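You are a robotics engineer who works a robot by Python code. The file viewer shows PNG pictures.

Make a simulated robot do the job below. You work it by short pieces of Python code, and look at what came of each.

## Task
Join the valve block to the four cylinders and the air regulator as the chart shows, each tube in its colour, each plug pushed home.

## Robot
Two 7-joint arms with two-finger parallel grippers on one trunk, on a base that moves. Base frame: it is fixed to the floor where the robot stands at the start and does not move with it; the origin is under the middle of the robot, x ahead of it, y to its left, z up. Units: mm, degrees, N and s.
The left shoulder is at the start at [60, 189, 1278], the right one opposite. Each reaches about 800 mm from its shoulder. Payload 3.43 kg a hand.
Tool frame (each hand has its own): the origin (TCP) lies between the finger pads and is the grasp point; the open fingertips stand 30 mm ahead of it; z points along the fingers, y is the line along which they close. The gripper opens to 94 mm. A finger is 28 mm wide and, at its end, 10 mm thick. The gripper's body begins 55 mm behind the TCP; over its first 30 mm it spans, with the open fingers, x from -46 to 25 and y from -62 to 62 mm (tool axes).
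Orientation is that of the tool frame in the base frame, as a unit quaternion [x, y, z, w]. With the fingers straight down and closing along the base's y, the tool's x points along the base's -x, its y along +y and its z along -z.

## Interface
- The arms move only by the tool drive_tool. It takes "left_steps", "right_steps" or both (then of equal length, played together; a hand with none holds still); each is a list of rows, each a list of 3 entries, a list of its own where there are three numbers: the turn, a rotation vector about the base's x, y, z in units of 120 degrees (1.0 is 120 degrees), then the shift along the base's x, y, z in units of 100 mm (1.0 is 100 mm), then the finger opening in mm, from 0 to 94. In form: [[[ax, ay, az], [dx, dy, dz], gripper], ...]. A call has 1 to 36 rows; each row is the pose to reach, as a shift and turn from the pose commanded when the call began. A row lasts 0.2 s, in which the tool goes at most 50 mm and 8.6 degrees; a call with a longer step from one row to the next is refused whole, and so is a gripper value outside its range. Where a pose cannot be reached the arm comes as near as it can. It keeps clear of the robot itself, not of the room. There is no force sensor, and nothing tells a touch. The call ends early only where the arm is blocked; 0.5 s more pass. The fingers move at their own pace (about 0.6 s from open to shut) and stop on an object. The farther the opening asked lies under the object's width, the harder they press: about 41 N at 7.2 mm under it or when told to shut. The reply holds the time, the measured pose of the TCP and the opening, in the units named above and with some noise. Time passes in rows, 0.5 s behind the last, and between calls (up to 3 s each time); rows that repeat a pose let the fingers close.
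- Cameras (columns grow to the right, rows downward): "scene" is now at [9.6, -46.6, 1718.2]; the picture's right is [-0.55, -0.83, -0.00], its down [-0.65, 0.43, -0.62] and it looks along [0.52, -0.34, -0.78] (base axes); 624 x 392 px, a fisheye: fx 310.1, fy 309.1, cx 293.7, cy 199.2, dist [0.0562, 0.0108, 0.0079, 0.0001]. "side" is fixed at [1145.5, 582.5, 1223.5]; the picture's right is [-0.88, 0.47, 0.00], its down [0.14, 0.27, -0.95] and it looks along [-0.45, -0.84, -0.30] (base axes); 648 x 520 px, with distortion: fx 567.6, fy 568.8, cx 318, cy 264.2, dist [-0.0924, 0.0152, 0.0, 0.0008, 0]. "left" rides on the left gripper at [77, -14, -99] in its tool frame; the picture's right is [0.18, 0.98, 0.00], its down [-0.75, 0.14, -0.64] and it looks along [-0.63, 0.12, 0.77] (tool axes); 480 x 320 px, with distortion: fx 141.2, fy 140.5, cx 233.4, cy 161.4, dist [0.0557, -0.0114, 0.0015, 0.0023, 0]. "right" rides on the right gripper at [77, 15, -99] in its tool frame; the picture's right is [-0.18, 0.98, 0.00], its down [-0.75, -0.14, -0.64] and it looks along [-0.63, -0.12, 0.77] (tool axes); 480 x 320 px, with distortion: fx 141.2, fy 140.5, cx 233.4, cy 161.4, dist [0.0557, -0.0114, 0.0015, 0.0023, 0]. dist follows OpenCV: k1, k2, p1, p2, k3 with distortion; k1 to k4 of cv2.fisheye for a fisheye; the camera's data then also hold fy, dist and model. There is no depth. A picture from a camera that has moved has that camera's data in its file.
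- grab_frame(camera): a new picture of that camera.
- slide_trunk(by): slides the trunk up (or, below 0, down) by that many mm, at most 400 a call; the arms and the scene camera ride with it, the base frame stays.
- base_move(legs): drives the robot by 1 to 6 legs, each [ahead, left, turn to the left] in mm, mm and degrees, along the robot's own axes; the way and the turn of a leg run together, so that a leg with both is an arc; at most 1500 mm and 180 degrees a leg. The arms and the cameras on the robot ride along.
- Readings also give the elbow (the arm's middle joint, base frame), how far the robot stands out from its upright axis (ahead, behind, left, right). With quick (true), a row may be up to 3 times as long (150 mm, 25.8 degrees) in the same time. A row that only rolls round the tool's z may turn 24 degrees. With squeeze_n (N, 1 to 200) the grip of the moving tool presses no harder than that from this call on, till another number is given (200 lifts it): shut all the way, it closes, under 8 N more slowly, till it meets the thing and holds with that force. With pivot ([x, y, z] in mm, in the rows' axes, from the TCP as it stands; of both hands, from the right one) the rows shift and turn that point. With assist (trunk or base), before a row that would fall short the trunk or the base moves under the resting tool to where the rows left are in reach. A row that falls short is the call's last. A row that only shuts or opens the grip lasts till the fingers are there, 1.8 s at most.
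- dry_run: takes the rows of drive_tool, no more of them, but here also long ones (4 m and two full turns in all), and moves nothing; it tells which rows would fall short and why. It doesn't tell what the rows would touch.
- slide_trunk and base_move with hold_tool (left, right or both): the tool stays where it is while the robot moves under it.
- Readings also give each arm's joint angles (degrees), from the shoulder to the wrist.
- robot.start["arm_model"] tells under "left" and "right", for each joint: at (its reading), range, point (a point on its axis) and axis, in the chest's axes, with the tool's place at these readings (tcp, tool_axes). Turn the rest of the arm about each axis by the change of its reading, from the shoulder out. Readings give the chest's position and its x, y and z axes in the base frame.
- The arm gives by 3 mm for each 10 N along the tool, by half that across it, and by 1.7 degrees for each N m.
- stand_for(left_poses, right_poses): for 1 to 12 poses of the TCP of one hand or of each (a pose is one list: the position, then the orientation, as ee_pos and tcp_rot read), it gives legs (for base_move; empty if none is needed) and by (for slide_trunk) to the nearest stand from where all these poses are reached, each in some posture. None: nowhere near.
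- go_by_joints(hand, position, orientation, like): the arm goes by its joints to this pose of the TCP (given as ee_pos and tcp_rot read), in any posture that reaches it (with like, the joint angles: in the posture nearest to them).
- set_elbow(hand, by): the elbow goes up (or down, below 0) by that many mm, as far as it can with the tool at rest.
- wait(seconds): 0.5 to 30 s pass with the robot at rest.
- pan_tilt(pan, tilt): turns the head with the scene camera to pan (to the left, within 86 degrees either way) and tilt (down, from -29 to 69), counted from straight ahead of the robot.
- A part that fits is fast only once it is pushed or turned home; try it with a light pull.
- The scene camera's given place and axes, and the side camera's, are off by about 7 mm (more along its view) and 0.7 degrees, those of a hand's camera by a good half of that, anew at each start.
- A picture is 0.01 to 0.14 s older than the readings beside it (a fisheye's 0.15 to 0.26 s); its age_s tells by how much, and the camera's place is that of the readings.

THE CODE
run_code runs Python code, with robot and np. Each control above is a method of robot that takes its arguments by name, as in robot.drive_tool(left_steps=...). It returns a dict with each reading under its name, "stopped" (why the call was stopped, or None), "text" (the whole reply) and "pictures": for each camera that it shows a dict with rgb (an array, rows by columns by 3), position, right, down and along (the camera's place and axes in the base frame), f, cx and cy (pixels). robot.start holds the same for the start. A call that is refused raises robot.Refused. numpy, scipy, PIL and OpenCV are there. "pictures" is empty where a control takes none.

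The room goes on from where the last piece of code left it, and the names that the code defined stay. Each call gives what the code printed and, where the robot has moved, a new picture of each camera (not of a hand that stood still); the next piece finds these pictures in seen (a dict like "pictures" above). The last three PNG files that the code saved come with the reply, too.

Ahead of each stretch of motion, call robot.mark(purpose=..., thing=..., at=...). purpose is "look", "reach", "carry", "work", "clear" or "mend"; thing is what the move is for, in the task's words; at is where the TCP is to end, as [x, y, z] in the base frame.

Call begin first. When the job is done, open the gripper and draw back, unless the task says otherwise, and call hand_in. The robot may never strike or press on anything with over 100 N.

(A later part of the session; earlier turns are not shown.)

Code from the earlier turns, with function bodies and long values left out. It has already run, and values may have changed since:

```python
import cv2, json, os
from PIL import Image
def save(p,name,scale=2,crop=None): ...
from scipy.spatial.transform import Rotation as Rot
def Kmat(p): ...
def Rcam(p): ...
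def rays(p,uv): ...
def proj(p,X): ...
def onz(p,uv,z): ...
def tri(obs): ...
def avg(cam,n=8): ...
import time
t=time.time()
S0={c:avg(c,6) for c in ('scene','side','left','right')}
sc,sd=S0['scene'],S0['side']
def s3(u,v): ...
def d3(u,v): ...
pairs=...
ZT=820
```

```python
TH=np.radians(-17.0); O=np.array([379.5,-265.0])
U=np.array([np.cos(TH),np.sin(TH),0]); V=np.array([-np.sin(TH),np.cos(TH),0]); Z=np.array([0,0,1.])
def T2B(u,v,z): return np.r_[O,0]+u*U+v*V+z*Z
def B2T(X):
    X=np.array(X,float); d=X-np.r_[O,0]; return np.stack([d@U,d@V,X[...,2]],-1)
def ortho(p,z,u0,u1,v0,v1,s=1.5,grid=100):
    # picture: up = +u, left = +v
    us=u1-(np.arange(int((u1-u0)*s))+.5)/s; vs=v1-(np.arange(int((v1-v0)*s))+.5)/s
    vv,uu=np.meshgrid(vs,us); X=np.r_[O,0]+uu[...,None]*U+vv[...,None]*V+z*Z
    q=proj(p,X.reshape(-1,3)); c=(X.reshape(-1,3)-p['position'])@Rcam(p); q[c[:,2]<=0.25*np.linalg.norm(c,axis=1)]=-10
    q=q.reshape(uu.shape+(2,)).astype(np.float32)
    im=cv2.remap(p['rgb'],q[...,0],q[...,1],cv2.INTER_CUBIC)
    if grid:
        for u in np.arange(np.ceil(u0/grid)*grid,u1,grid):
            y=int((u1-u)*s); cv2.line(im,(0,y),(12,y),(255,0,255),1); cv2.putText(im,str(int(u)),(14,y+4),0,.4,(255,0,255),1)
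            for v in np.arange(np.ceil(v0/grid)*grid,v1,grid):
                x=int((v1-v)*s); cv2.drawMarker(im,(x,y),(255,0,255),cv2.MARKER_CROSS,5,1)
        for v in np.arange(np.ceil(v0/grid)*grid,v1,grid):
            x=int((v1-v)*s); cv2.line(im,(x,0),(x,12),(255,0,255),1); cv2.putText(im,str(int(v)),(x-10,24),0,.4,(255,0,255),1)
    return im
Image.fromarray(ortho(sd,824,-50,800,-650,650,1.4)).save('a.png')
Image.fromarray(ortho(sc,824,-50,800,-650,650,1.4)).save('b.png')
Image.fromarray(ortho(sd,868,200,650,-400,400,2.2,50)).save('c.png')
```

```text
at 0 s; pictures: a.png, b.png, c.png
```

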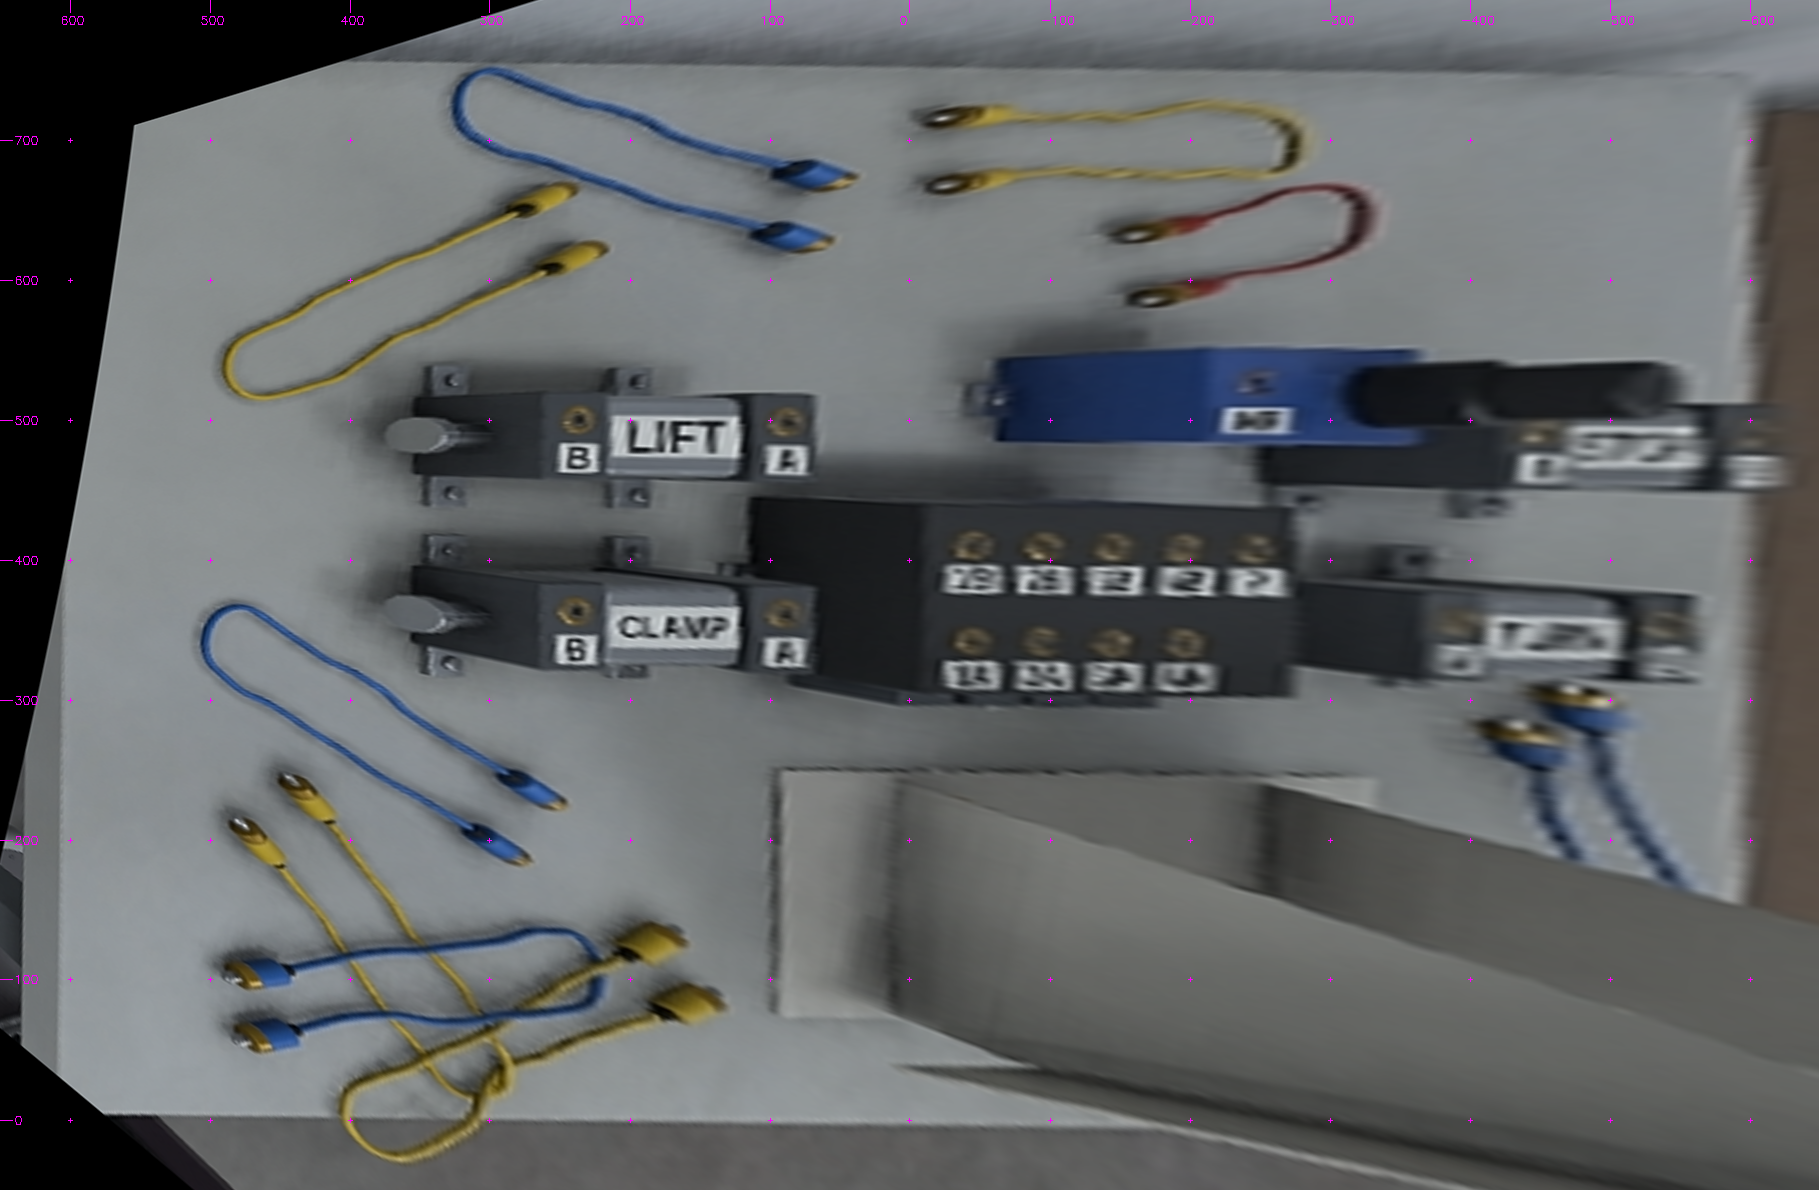

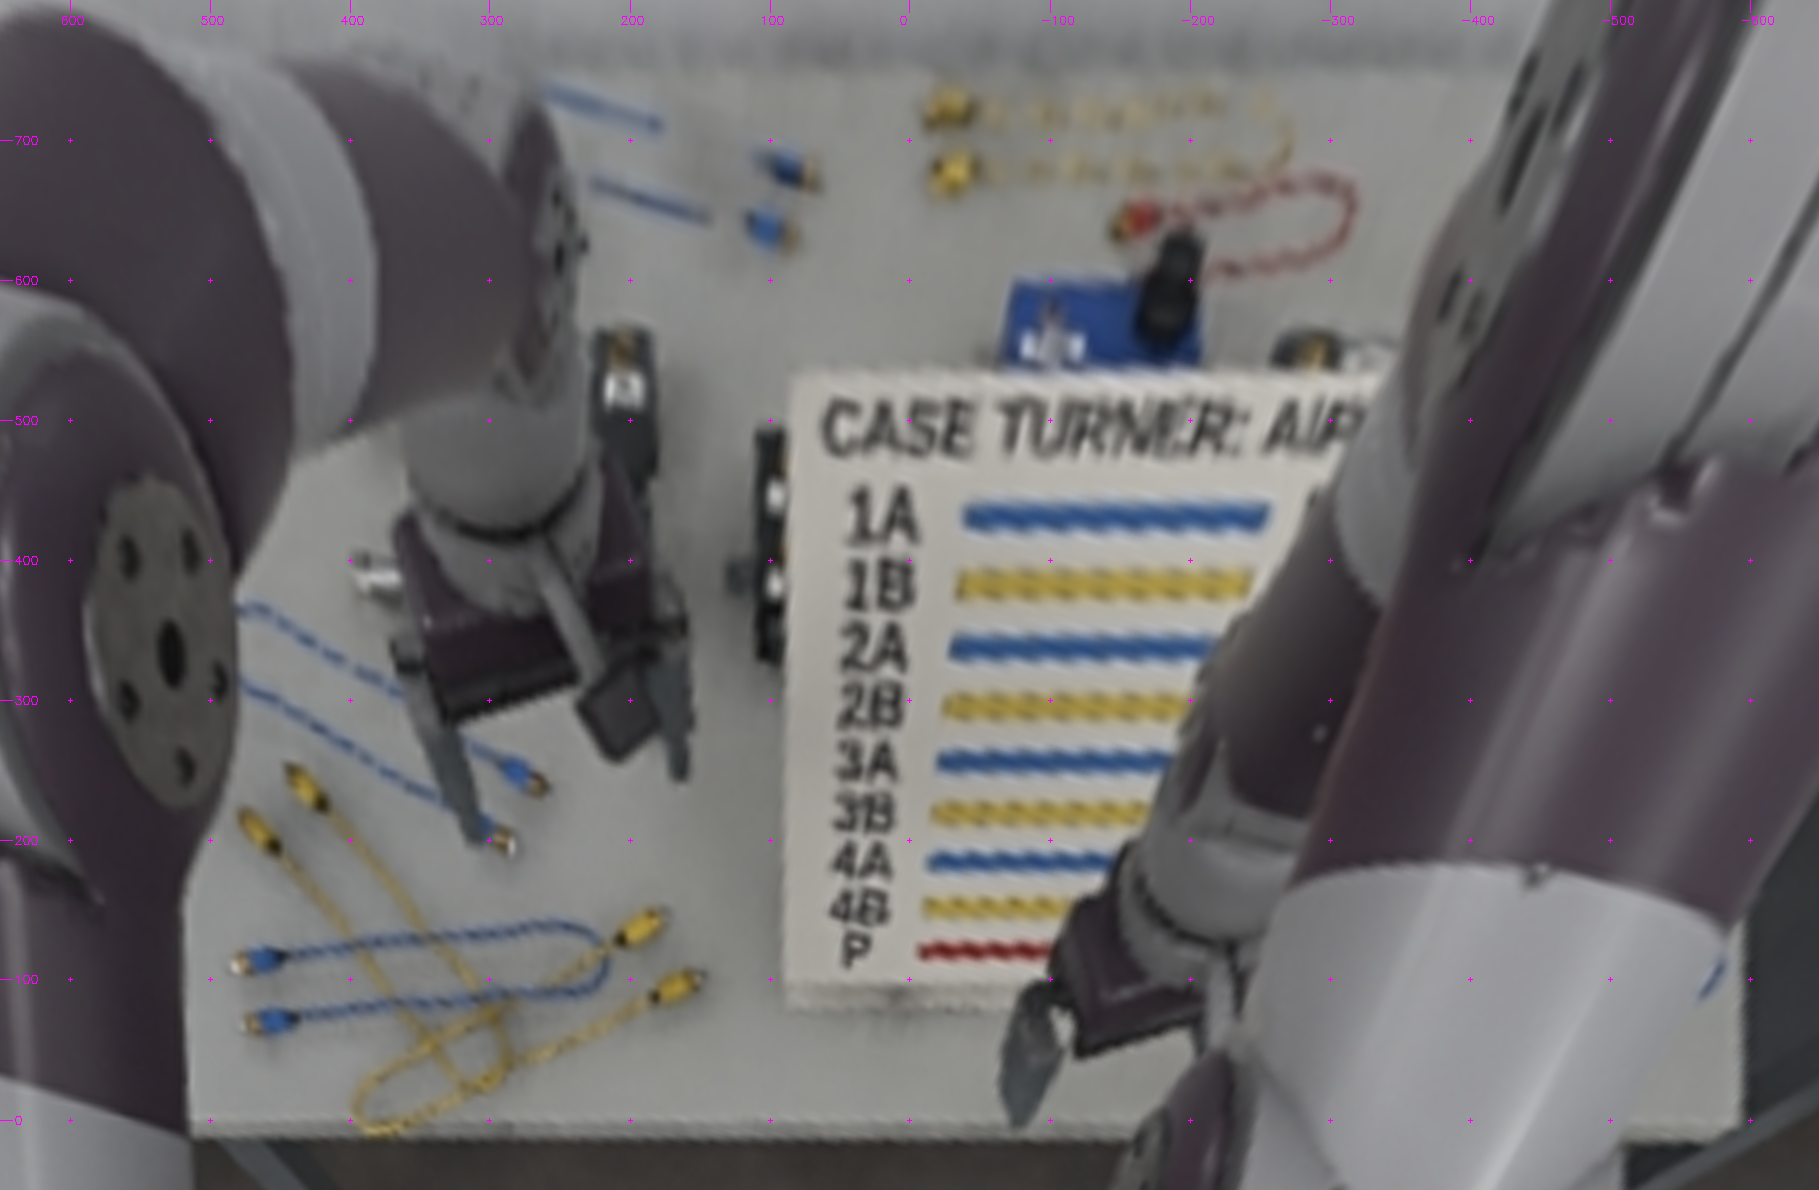

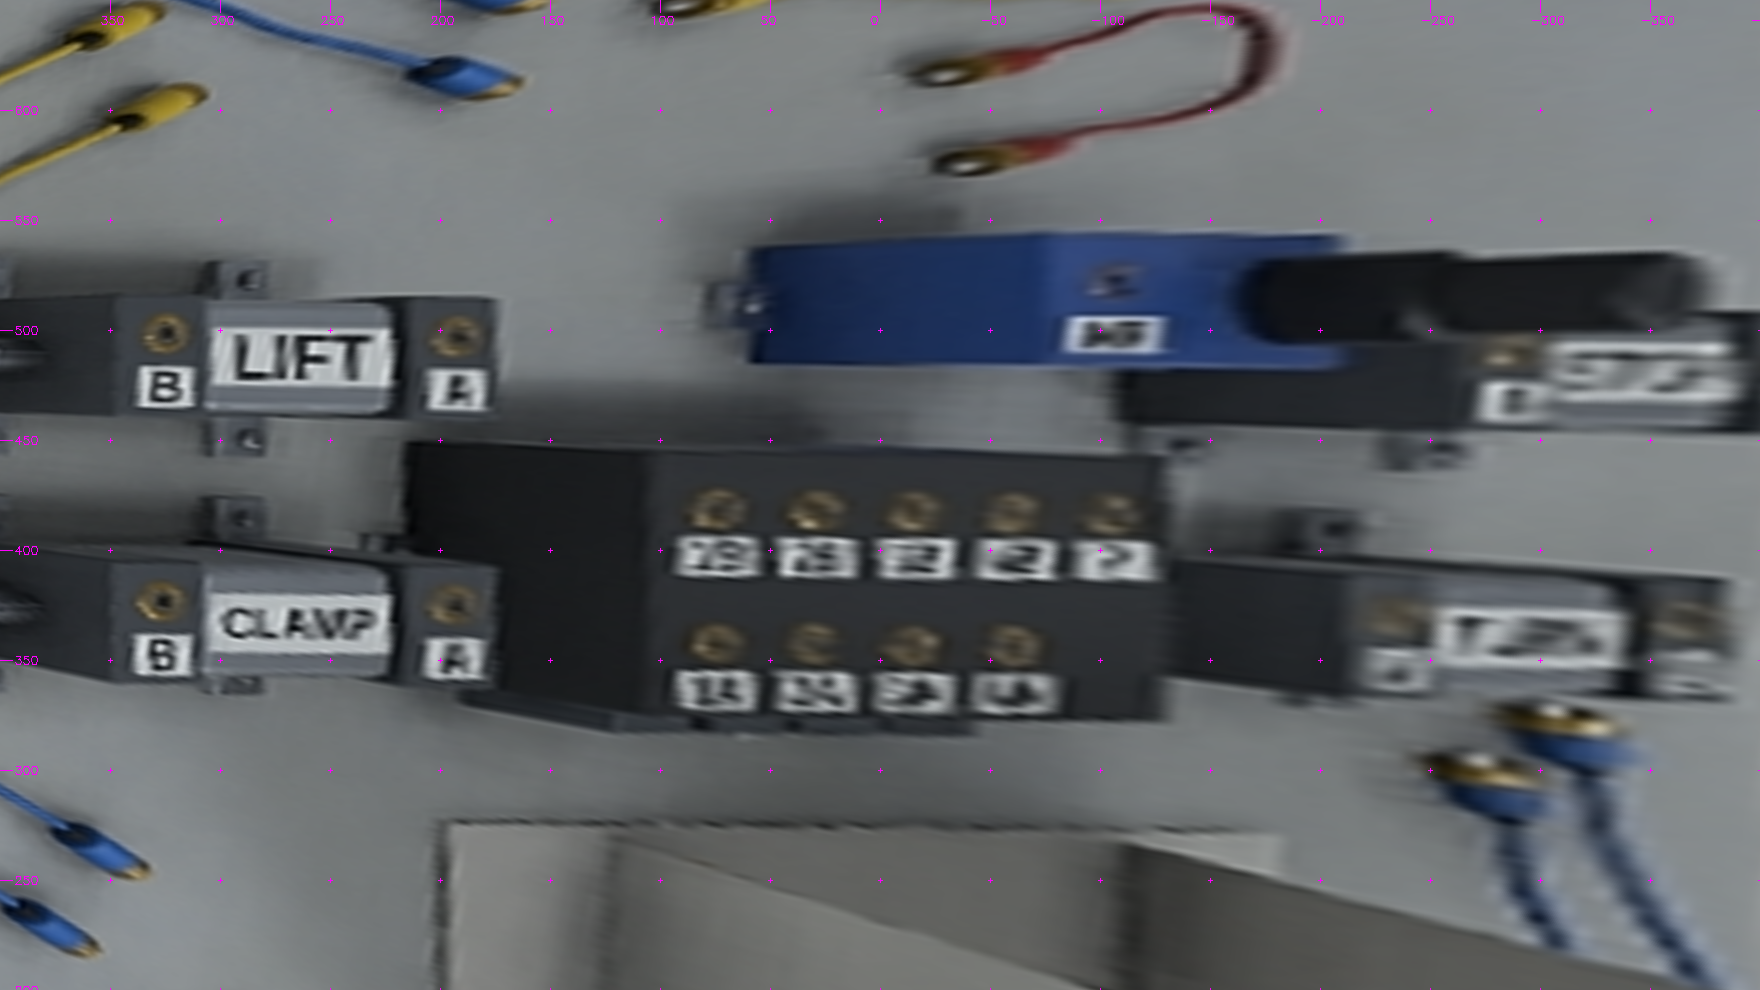

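```python
save(sd,'a.png',3,(400,0,648,520))
def toolR(a,phi):
    # a: plug axis (unit, to the pin); for picking (a horizontal), camera up
    a=np.array(a,float); a/=np.linalg.norm(a); c,s=np.cos(np.radians(phi)),np.sin(np.radians(phi))
    z=c*a-s*Z; x=s*a+c*Z; return np.c_[x,np.cross(z,x),z]
def pose(p,R): return [float(x) for x in p]+[float(x) for x in Rot.from_matrix(R).as_quat()]
for name,(u,v,a) in {'Y far':(716,-35,V),'B far':(676,85,-V*.96-U*.28),'Y lift':(660,280,-V*.9+U*.4),'red':(635,-160,V)}.items():
    for phi in (45,):
        R=toolR(a,phi); p=T2B(u,v,832)-R[:,2]*30
        for h in ('left','right'):
            try:
                r=robot.stand_for(**{h+'_poses':[pose(p,R)]}); print(name,phi,h,r['text'])
            except robot.Refused as e: print(name,h,'ref',e)
print(onz(S0['right'],[s3(760,105),s3(810,113),s3(960,72),s3(1018,5),s3(745,10)],100))
```

```text
Y far 45 left legs: None
by: None
Y far 45 right legs: None
by: None
B far 45 left legs: None
by: None
B far 45 right legs: None
by: None
Y lift 45 left legs: [[375.0, 0.0, 0.0], [0.0, 0.0, -60.0]]
by: -200.0
Y lift 45 right legs: [[375.0, 75.0, 0.0], [0.0, 0.0, 30.0]]
by: -200.0
red 45 left legs: None
by: None
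red 45 right legs: [[300.0, -450.0, 0.0], [0.0, 0.0, 15.0]]
by: -500.0
[[ 194.8 -182.5  100. ]
 [ 224.1  -91.1  100. ]
 [ 223.5  171.   100. ]
 [ 159.2  247.1  100. ]
 [  74.3 -197.4  100. ]]
at 0 s; pictures: scene, side, a.png
```

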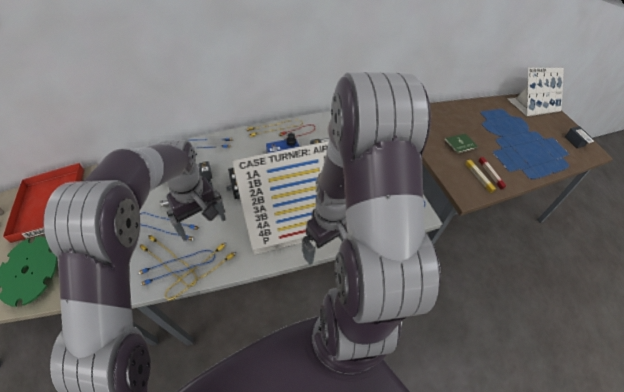

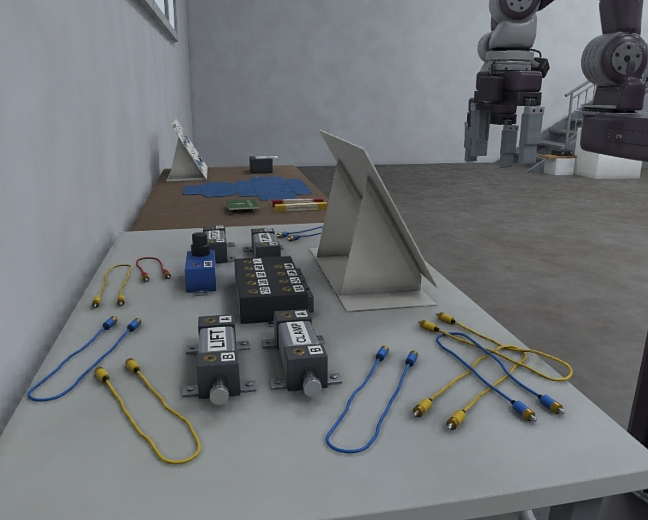

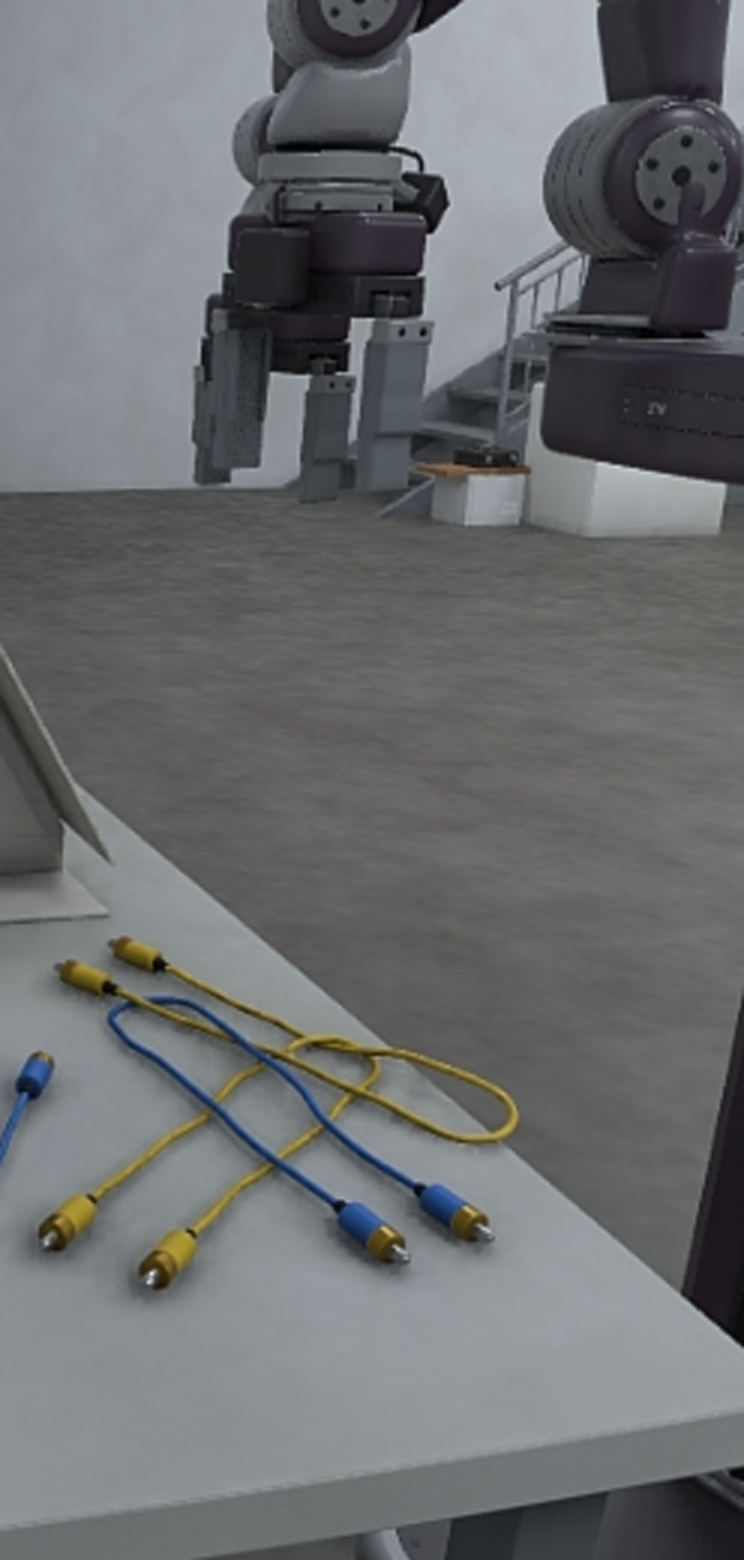

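```python
def c3(u,v): return ((u+.5)/3-.5+400,(v+.5)/3-.5)
for n,uv in {'col_lo':(686,1295),'col_hi':(742,1000),'chestfrontbot':(545,440),'chestfronttop':(548,348),'J2left':(682,176)}.items():
    d=rays(sd,c3(*uv))[0]
    print(n,[ (sd['position']+d*(y-sd['position'][1])/d[1]).round(0) for y in (250,190,100,50,0,-50,-100)])
AM=robot.start['arm_model']
class Arm:
    def __init__(s,h):
        m=AM[h]; s.h=h; s.q0=np.array(m['at']); s.rng=np.array(m['range']); s.P=np.array(m['point']); s.A=np.array(m['axis']); s.A/=np.linalg.norm(s.A,axis=1,keepdims=True)
        s.tcp=np.array(m['tcp']); s.R0=np.array(m['tool_axes']).T
        u,_,vt=np.linalg.svd(s.R0); s.R0=u@vt
    def fk(s,q):
        R=np.eye(3); t=np.zeros(3); pts=[]; axs=[]
        dq=np.radians(np.array(q)-s.q0)
        for i in range(7):
            pts.append(R@s.P[i]+t); axs.append(R@s.A[i])
            k=s.A[i]; K=np.array([[0,-k[2],k[1]],[k[2],0,-k[0]],[-k[1],k[0],0]]); Ri=np.eye(3)+np.sin(dq[i])*K+(1-np.cos(dq[i]))*K@K
            t=t+R@(s.P[i]-Ri@s.P[i]); R=R@Ri
        return R@s.tcp+t,R@s.R0,np.array(pts),np.array(axs)
ARM={h:Arm(h) for h in ('left','right')}
for h in ARM:
    p,R,pts,axs=ARM[h].fk([0,0,0,0,0,0,0]); print(h,p,'\n',R.round(2),'\n',pts,'\n',axs.round(2))
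```

```text
col_lo [array([538., 250., 824.]), array([429., 190., 752.]), array([265., 100., 644.]), array([173.,  50., 584.]), array([ 82.,   0., 523.]), array([ -9., -50., 463.]), array([-100., -100.,  403.])]
col_hi [array([543., 250., 957.]), array([434., 190., 909.]), array([271., 100., 836.]), array([180.,  50., 796.]), array([ 90.,   0., 756.]), array([ -1., -50., 716.]), array([ -92., -100.,  676.])]
chestfrontbot [array([ 705.,  250., 1173.]), array([ 626.,  190., 1164.]), array([ 506.,  100., 1150.]), array([ 440.,   50., 1143.]), array([ 374.,    0., 1135.]), array([ 308.,  -50., 1128.]), array([ 241., -100., 1120.])]
chestfronttop [array([ 709.,  250., 1200.]), array([ 630.,  190., 1196.]), array([ 512.,  100., 1189.]), array([ 446.,   50., 1186.]), array([ 380.,    0., 1182.]), array([ 314.,  -50., 1178.]), array([ 249., -100., 1175.])]
J2left [array([ 655.,  250., 1250.]), array([ 567.,  190., 1255.]), array([ 434.,  100., 1262.]), array([ 360.,   50., 1266.]), array([ 286.,    0., 1270.]), array([ 213.,  -50., 1274.]), array([ 139., -100., 1278.])]
left [ 57.3 191.3 793.2] 
 [[ 1. -0. -0.]
 [ 0.  1.  0.]
 [ 0. -0.  1.]] 
 [[ 58.4 190.2 -99.7]
 [ 58.3 190.3   0.3]
 [ 58.1 190.5 158.9]
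 [ 92.6 190.7 317.8]
 [ 57.8 190.8 404.3]
 [ 57.5 191.  588.2]
 [ 57.4 191.1 658.2]] 
 [[-0.  0.  1.]
 [ 0.  1. -0.]
 [ 0.  1. -0.]
 [ 0.  1. -0.]
 [ 0. -0. -1.]
 [ 0.  1. -0.]
 [ 0. -0. -1.]]
right [  57.1 -186.5  793.6] 
 [[ 1.  0. -0.]
 [-0.  1.  0.]
 [ 0. -0.  1.]] 
 [[  58.4 -187.5  -99.3]
 [  58.3 -187.4    0.7]
 [  58.  -187.2  159.5]
 [  92.5 -187.   318.2]
 [  57.7 -186.9  404.7]
 [  57.4 -186.7  588.6]
 [  57.3 -186.6  658.6]] 
 [[ 0. -0. -1.]
 [ 0.  1. -0.]
 [ 0.  1. -0.]
 [ 0.  1. -0.]
 [-0.  0.  1.]
 [ 0.  1. -0.]
 [-0.  0.  1.]]
at 0 s; pictures: none, as the robot has not moved
```

```python
sd=avg('side',12)
save(sd,'a.png',10,(400,385,580,445))
save(sd,'b.png',10,(405,300,585,395))
Image.fromarray(ortho(sd,828,-30,300,120,520,4,50)).save('c.png')
```

```text
at 0 s; pictures: a.png, b.png, c.png
```

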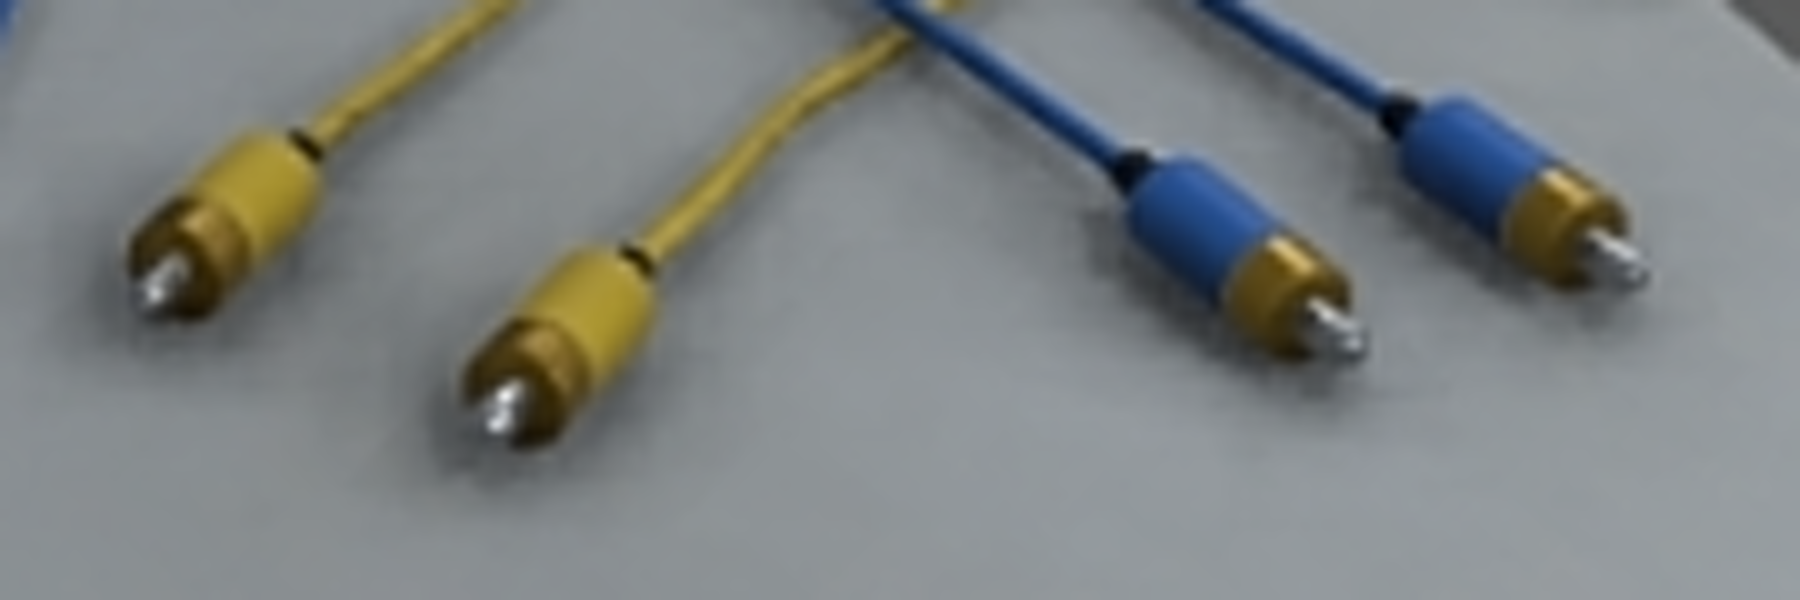

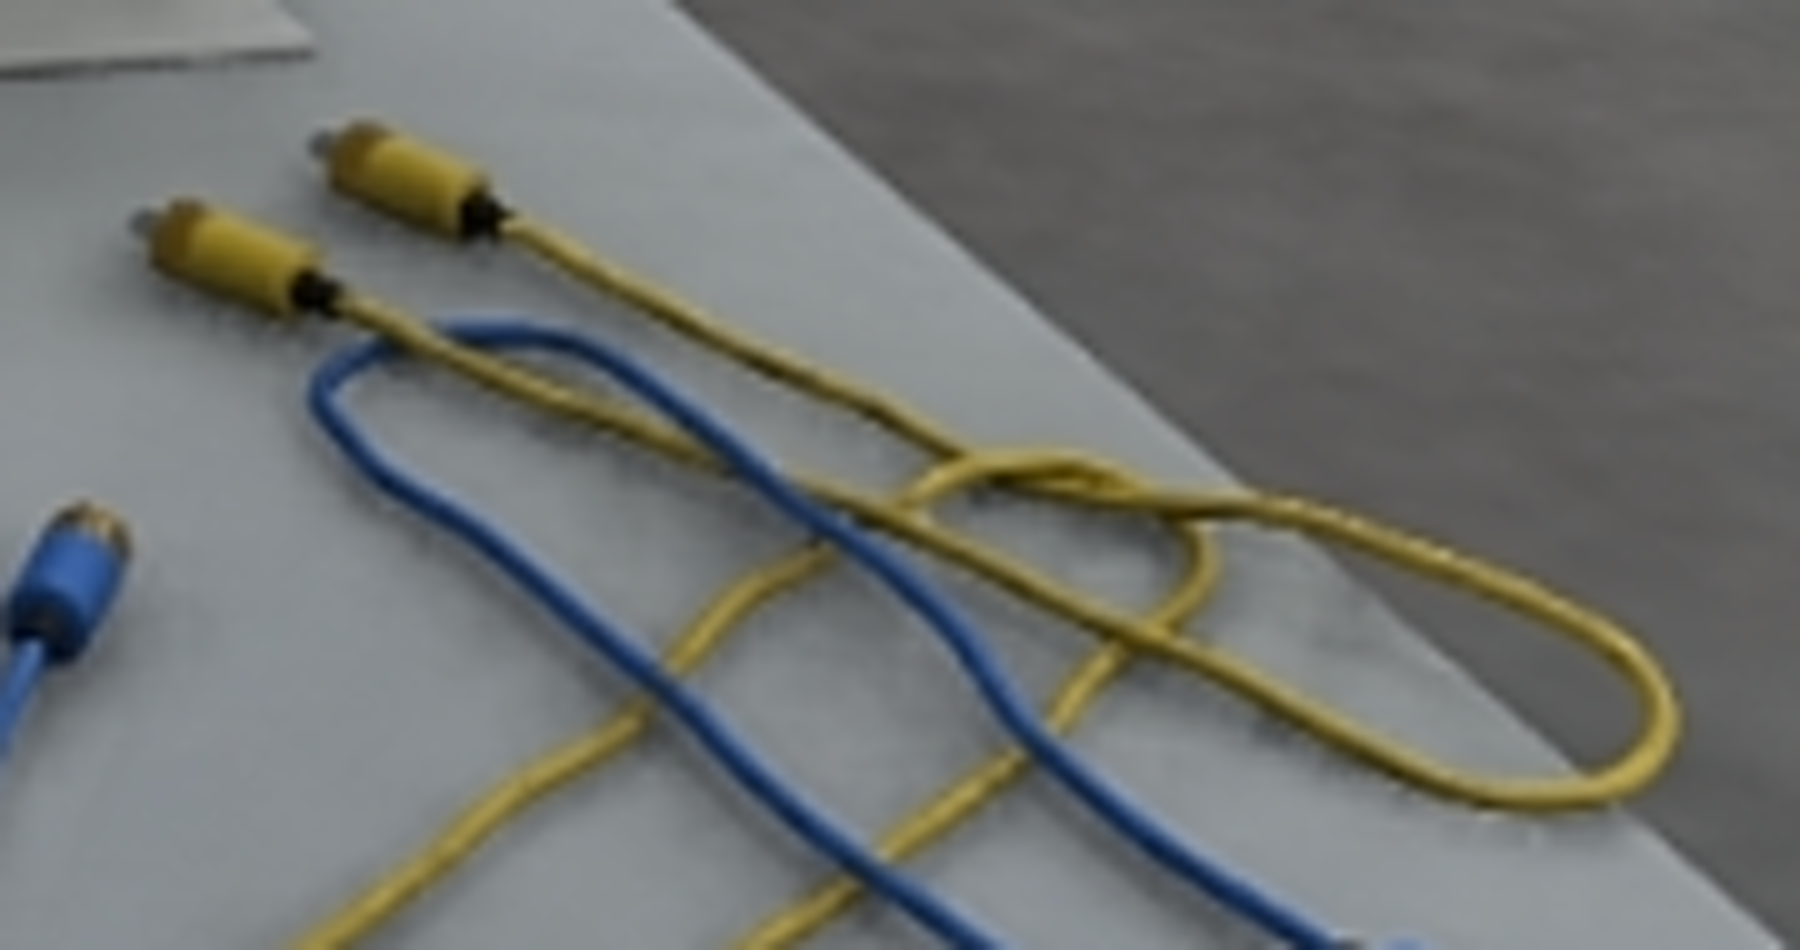

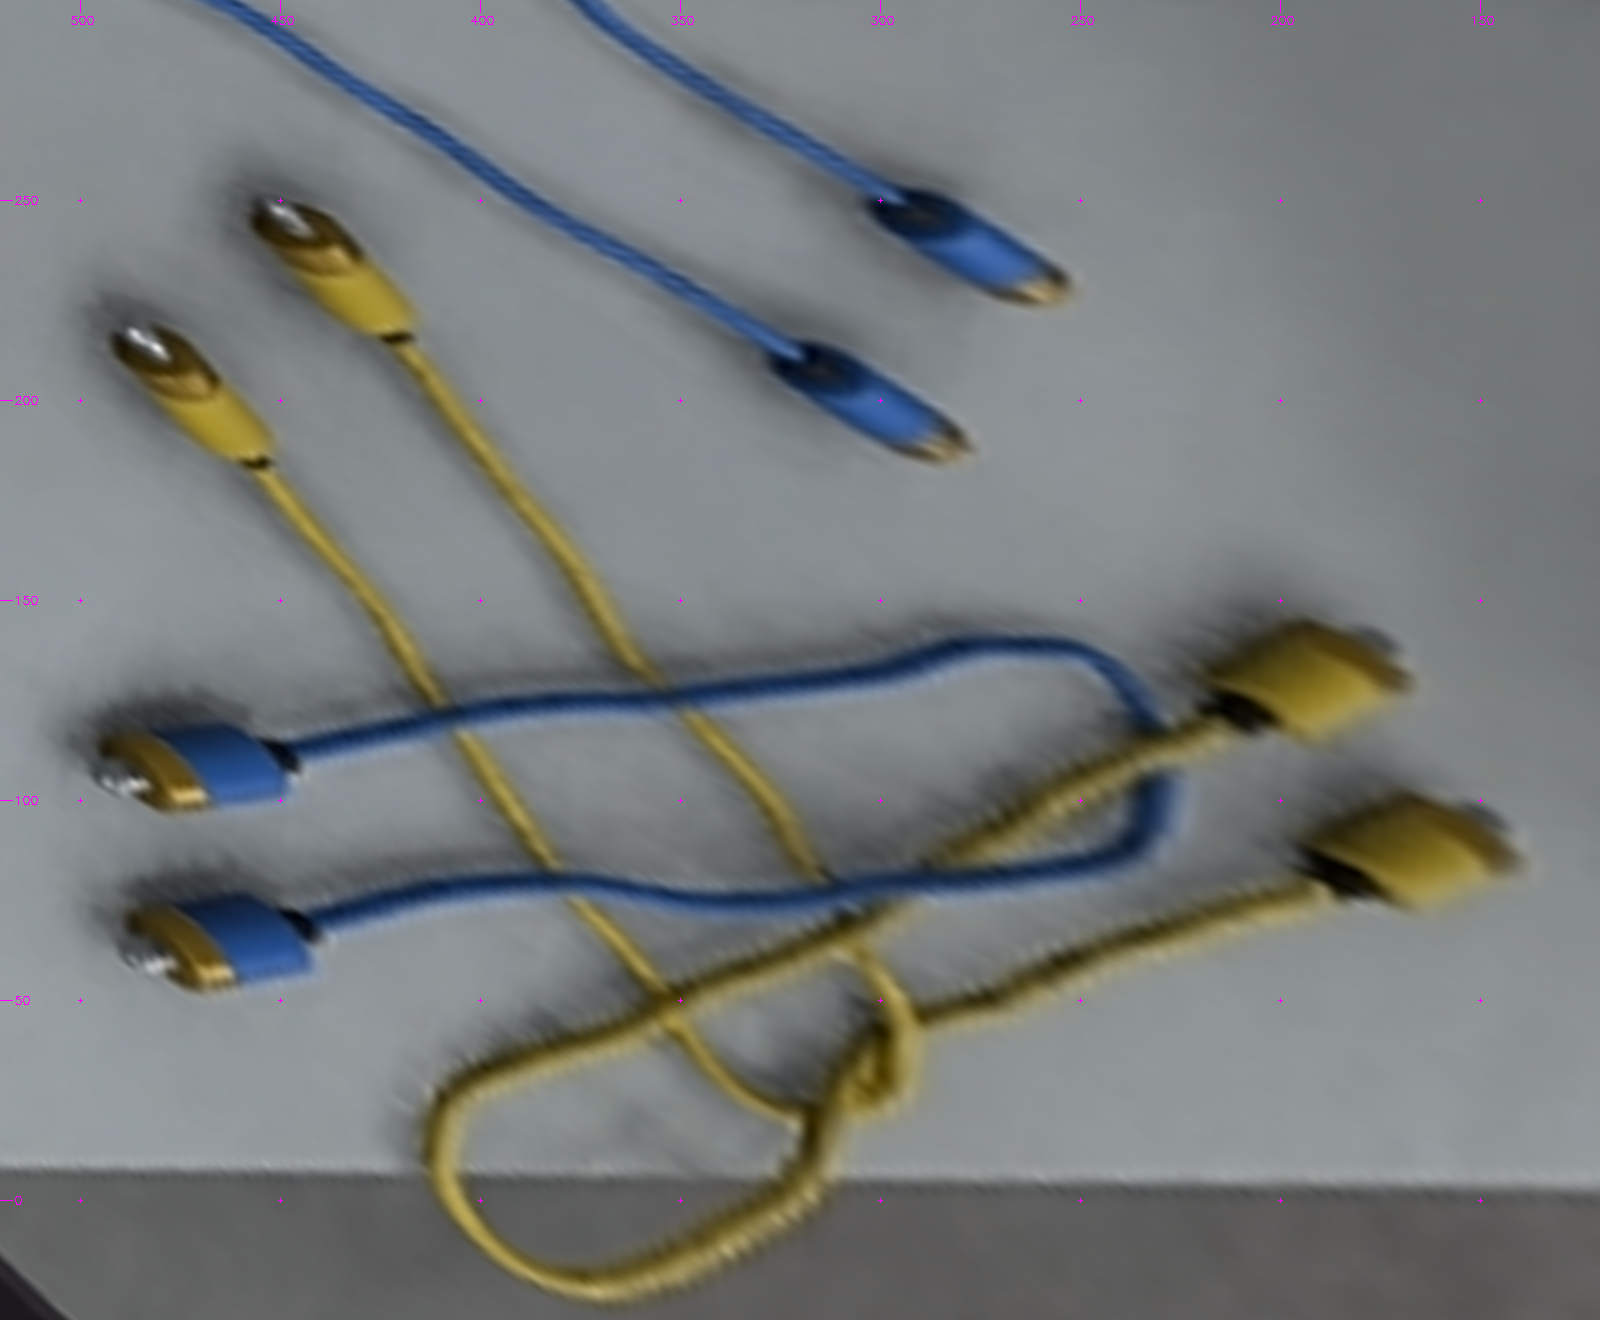

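```python
def Rz(d): return Rot.from_euler('z',d,degrees=True).as_matrix()
def Ry(d): return Rot.from_euler('y',d,degrees=True).as_matrix()
def Rx(d): return Rot.from_euler('x',d,degrees=True).as_matrix()
def Rax(a,d): return Rot.from_rotvec(np.array(a,float)/np.linalg.norm(a)*np.radians(d)).as_matrix()
def qR(q): return Rot.from_quat(q).as_matrix()
def ang(Ra,Rb): return np.degrees(np.linalg.norm(Rot.from_matrix(Ra@Rb.T).as_rotvec()))
RD=np.diag([-1.,1,-1])
ST=dict(robot.start)
CMD={h:(np.array(ST[h+'_ee_pos']),qR(ST[h+'_tcp_rot'])) for h in ('left','right')}
GRIP={'left':94.,'right':94.}
LOG=[]
def upd(r):
    for k,v in r.items():
        if k!='pictures': ST[k]=v
def mkrows(h,path):
    p0,R0=CMD[h]
    return [[[float(x) for x in np.degrees(Rot.from_matrix(R@R0.T).as_rotvec())/120],[float(x) for x in (p-p0)/100],float(np.clip(g,0,94))] for p,R,g in path]
def steps(h,path):
    P=[CMD[h][0]]+[x[0] for x in path]; Rs=[CMD[h][1]]+[x[1] for x in path]
    return max(np.linalg.norm(P[i+1]-P[i]) for i in range(len(path))), max(ang(Rs[i+1],Rs[i]) for i in range(len(path)))
def dry(right=None,left=None):
    kw={}
    if right: kw['right_steps']=mkrows('right',right)
    if left: kw['left_steps']=mkrows('left',left)
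    return robot.dry_run(**kw)
def meas(h='right'): return np.array(ST[h+'_ee_pos']),qR(ST[h+'_tcp_rot'])
def drive(right=None,left=None,quiet=False,**kw):
    if right: kw['right_steps']=mkrows('right',right)
    if left: kw['left_steps']=mkrows('left',left)
    r=robot.drive_tool(**kw); upd(r); LOG.append({k:v for k,v in r.items() if k!='pictures'})
    for h,path in (('right',right),('left',left)):
        if path:
            CMD[h]=(np.array(path[-1][0],float),path[-1][1]); GRIP[h]=path[-1][2]
            p,R=meas(h)
            if not quiet: print(h,'T',B2T(p),'err(uvz)',np.round([(p-CMD[h][0])@U,(p-CMD[h][0])@V,(p-CMD[h][0])[2]],2).tolist(),'ang %.2f'%ang(R,CMD[h][1]),'w',ST[h+'_gripper_width'],'q',ST[h+'_joint angles'],'chest z',ST['chest position'][2])
    if r['stopped']: print('STOPPED',r['stopped'],r['text'])
    return r
def ease(n):
    t=np.arange(1,n+1)/n
    # trapezoid with soft ends
    tt=np.linspace(0,1,401); v=np.minimum(1,np.minimum(tt,1-tt)/0.22); v=np.sin(v*np.pi/2)+0.08; s=np.r_[0,np.cumsum((v[1:]+v[:-1])/2)]; s/=s[-1]
    return np.interp(t,tt,s)
def slerp(Ra,Rb,s): return Rot.from_rotvec(Rot.from_matrix(Rb@Ra.T).as_rotvec()*s).as_matrix()@Ra
CAMT={'right':(np.array([77,15,-99.]),),'left':(np.array([77,-14,-99.]),)}
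def camrel(p,h):
    P,R=np.array(robot.start[h+'_ee_pos']),qR(robot.start[h+'_tcp_rot']); return R.T@(p['position']-P),R.T@Rcam(p)
CREL={h:camrel(robot.start['pictures'][h],h) for h in ('left','right')}
print(CREL['right'][0],CREL['right'][1].round(4).tolist())
def handcam(P,R,h='right'):
    p=dict(robot.start['pictures'][h]); t,Rc=CREL[h]; M=R@Rc
    p['position']=P+R@t; p['right'],p['down'],p['along']=M.T; return p
n=20; e=ease(n)
sh=np.array([60.6,189.])
lp=[]; p0,R0=CMD['left']; d=p0[:2]-sh; a0=np.degrees(np.arctan2(d[1],d[0])); r0=np.linalg.norm(d)
for s in e:
    a=np.radians(a0+(95-a0)*s); r=r0+(255-r0)*min(1,s*1.3)
    lp.append((np.r_[sh+r*np.array([np.cos(a),np.sin(a)]),p0[2]+(1150-p0[2])*s],Rz(62*s)@R0,94))
p0,R0=CMD['right']; P1=np.array([330,-300,1225.]); R1=Rz(-20)@Ry(-18)@R0
rp=[(p0+(P1-p0)*s,slerp(R0,R1,s),94) for s in e]
print(steps('left',lp),steps('right',rp)); print(dry(rp,lp)['text'])
c=handcam(P1,R1); im=c['rgb'].copy()
for X in [T2B(221,88,1118),T2B(221,-330,1118),T2B(75,-330,858),T2B(75,88,858),T2B(195,-180,1070),T2B(195,-320,1070),T2B(90,-180,885),T2B(90,-320,885)]:
    print(proj(c,X)); cv2.circle(im,tuple(int(x) for x in proj(c,X)[0]),3,(255,0,0),-1)
save(im,'a.png',2)
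```

```text
[ 77.2  14.7 -97.7] [[-0.1849, -0.7531, -0.6314], [0.9827, -0.1412, -0.1195], [0.0009, -0.6426, 0.7662]]
(np.float64(59.848821268215595), np.float64(3.6387141092526334)) (np.float64(8.505667222790922), np.float64(1.5755526315732844))
every row is in reach
[[304.1 167.6]]
[[161.7 189.5]]
[[148.8  97. ]]
[[284.   59.3]]
[[205. 164.]]
[[162.6 171.5]]
[[194.2  95.4]]
[[153.  105.7]]
at 0 s; pictures: scene, side, a.png
```

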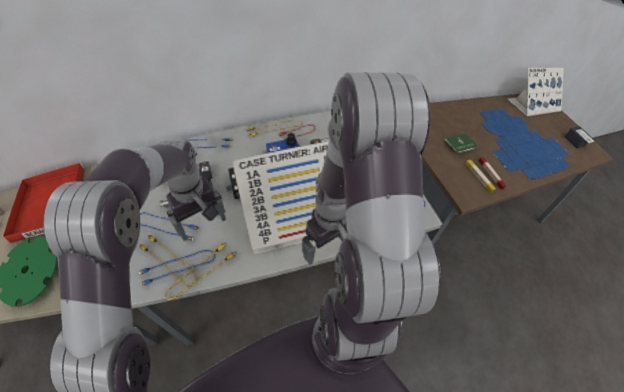

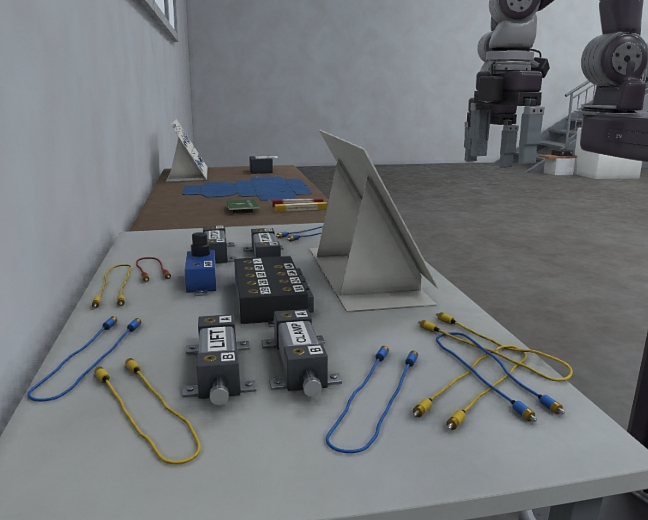

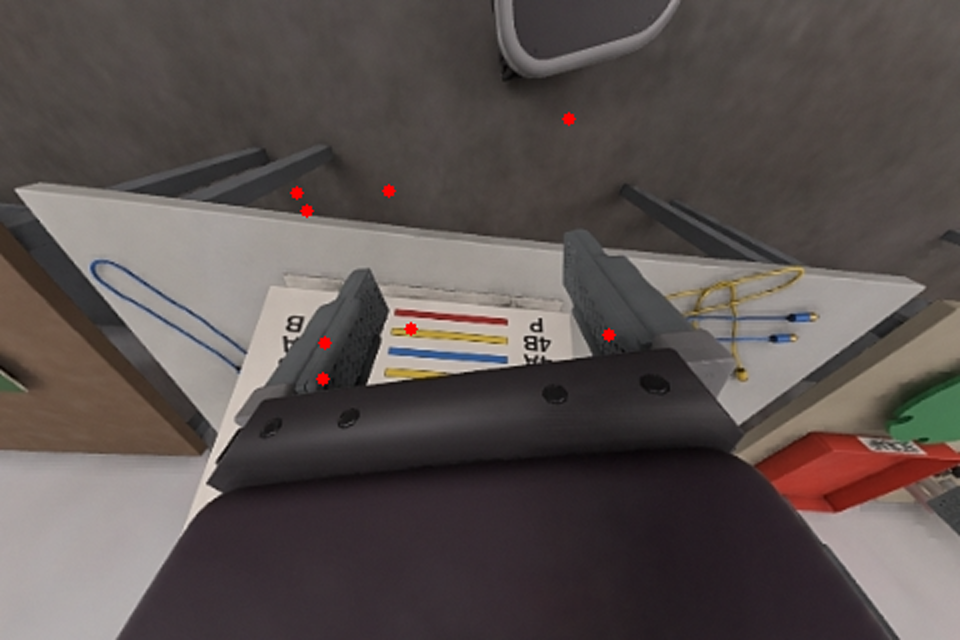

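```python
n=24; e=ease(n)
lp=[]; p0,R0=CMD['left']
for s in e:
    a=np.radians(a0+(95-a0)*s); r=r0+(255-r0)*min(1,s*1.5)
    lp.append((np.r_[sh+r*np.array([np.cos(a),np.sin(a)]),p0[2]+(1150-p0[2])*s],Rz(62*s)@R0,94))
p0,R0=CMD['right']; P1=np.array([390,-325,1255.]); R1=Rz(-22)@Ry(-38)@R0
rp=[(p0+(P1-p0)*s,slerp(R0,R1,s),94-54*s) for s in e]
print(steps('left',lp),steps('right',rp)); t=dry(rp,lp)['text']; print(t)
c=handcam(P1,R1)
print(proj(c,[T2B(221,88,1118),T2B(221,-330,1118),T2B(75,-330,858),T2B(75,88,858),T2B(195,-180,1070),T2B(195,-320,1070),T2B(90,-180,885),T2B(90,-320,885)]))
if t.startswith('every') and steps('left',lp)[0]<50:
    robot.mark(purpose='reach',thing='first tube: hand up over the chart before driving to the table',at=P1.tolist())
    r=drive(rp,lp); print(r['text'])
    save(r['pictures']['right'],'a.png',5,(100,0,380,200))
```

```text
(np.float64(49.95021179048198), np.float64(3.032261757710533)) (np.float64(9.814703663886757), np.float64(2.137476172103523))
every row is in reach
[[310.8 105.1]
 [147.3 141.5]
 [ 90.1   2.6]
 [301.8 -99. ]
 [191.2 108.6]
 [142.6 120.5]
 [157.4  -6. ]
 [101.   19. ]]
right T [  25.   -54.  1253.9] err(uvz) [-2.62, 0.35, -1.1] ang 0.27 w 40.0 q [22.7, -10.9, 16.4, 131.4, 5.0, 5.3, -5.8] chest z 1279.5
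left T [-534.9  578.  1146.8] err(uvz) [-1.63, 0.62, -3.2] ang 0.15 w 94.0 q [95.0, 4.5, 15.0, 132.4, -0.1, 28.2, -32.9] chest z 1279.5
time_s: 5.5
left_ee_pos: [37.0, 444.1, 1146.8]
left_tcp_rot: [-0.516, 0.857, -0.001, -0.001]
left_gripper_width: 94.0
left_joint angles: [95.0, 4.5, 15.0, 132.4, -0.1, 28.2, -32.9]
left_elbow: [52.4, 287.6, 1576.8]
right_ee_pos: [387.6, -323.9, 1253.9]
right_tcp_rot: [0.179, 0.929, -0.063, 0.319]
right_gripper_width: 40.0
right_joint angles: [22.7, -10.9, 16.4, 131.4, 5.0, 5.3, -5.8]
right_elbow: [79.6, -195.9, 1590.9]
left joints allow a turn about the tool's z of: [140.0, -200.0]
right joints allow a turn about the tool's z of: [200.0, -170.0]
trunk travel left (down, up): [-850.0, 140.0]
robot x, y, heading: [2.1, 2.2, -0.1]
stands out: [427.0, 230.0, 492.0, 363.0]
chest position: [0.6, 0.9, 1279.5]
chest axes: [[1.0, 0.0, 0.0001], [0.0, 1.0, -0.0004], [-0.0001, 0.0004, 1.0]]
head pan, tilt: [-33.6, 51.5]
Traceback (most recent call last):
  File "code9", line 15, in <module>
    save(r['pictures']['right'],'a.png',5,(100,0,380,200))
         ~~~~~~~~~~~~~^^^^^^^^^
KeyError: 'right'
at 6 s; pictures: scene, right, left, side
```

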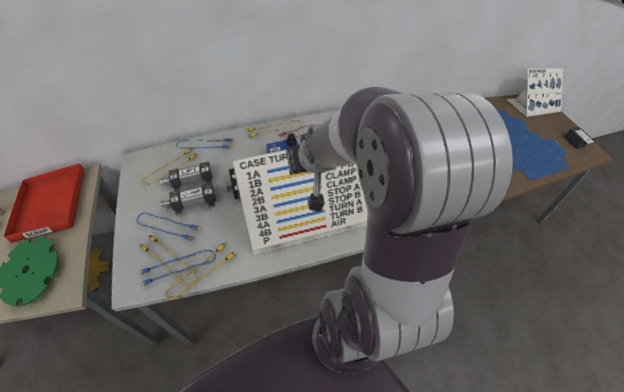

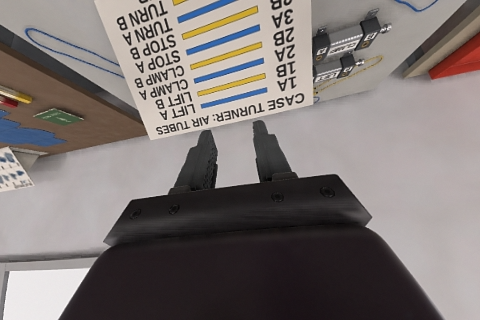

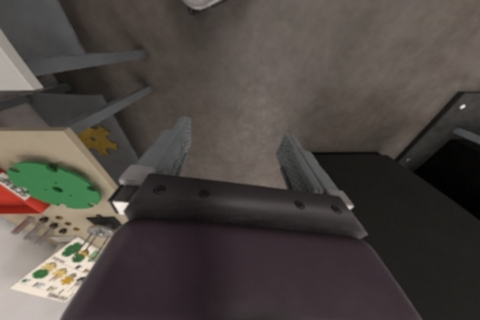

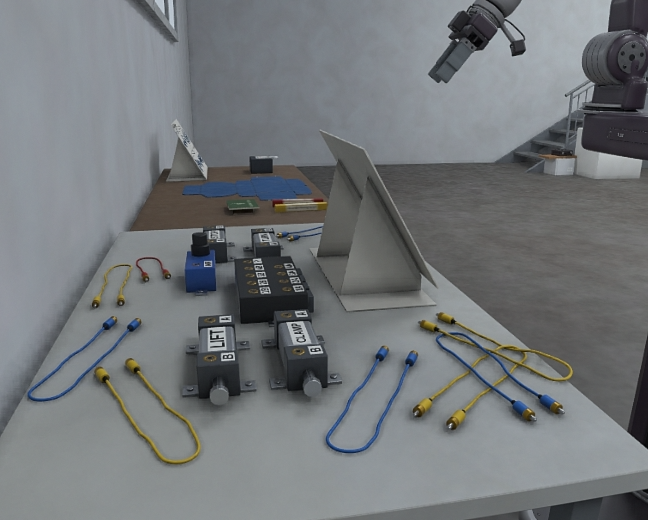

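```python
def grabs(cam,n=4): return avg(cam,n)
R1p=avg('right',5); sc1=avg('scene',4); sd1=avg('side',4)
a=cv2.resize(R1p['rgb'][0:150,80:400][::-1,::-1],None,fx=4,fy=4,interpolation=cv2.INTER_CUBIC)
b=cv2.resize(sc1['rgb'][110:270,100:420],None,fx=4,fy=4,interpolation=cv2.INTER_CUBIC)
Image.fromarray(np.vstack([a,b])).save('a.png')
save(sd1,'b.png',9,(410,0,550,95))
L1=seen['left']
for z in (0,750,900): print(z,onz(L1,[(312,153),(380,153),(479,240),(460,93),(479,93)],z))
P=[robot.grab_frame(camera='right')['pictures']['right'] for i in range(6)]
print(np.array([q['position'] for q in P])); print(np.round([q['along'] for q in P],4).tolist())
print(open('now.json').read()[:600]); print(os.listdir('pics')[:10])
```

```text
0 [[ -515.1  1494.4     0. ]
 [-1165.9  1698.2     0. ]
 [-3445.4  4508.1     0. ]
 [-1550.2  1211.5     0. ]
 [-1690.1  1254.      0. ]]
750 [[ -197.3   818.6   750. ]
 [ -456.9   899.9   750. ]
 [-1366.3  2020.9   750. ]
 [ -610.2   705.7   750. ]
 [ -666.    722.7   750. ]]
900 [[-133.7  683.4  900. ]
 [-315.1  740.2  900. ]
 [-950.5 1523.4  900. ]
 [-422.2  604.6  900. ]
 [-461.2  616.4  900. ]]
[[ 280.6 -265.  1286.4]
 [ 280.6 -265.  1286.4]
 [ 280.6 -265.  1286.4]
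 [ 280.6 -265.  1286.4]
 [ 280.6 -265.  1286.4]
 [ 280.6 -265.  1286.4]]
[[0.856, -0.469, -0.2174], [0.856, -0.469, -0.2174], [0.856, -0.469, -0.2174], [0.856, -0.469, -0.2174], [0.856, -0.469, -0.2174], [0.856, -0.469, -0.2174]]
{"scene": "pics/051_scene", "right": "pics/051_right", "left": "pics/051_left", "side": "pics/051_side"}
['001_scene.png', '021_right.json', '014_left.png', '001_right.png', '012_side.png', '056_right.png', '064_side.png', '040_side.png', '037_side.png', '036_side.json']
at 6 s; pictures: a.png, b.png
```

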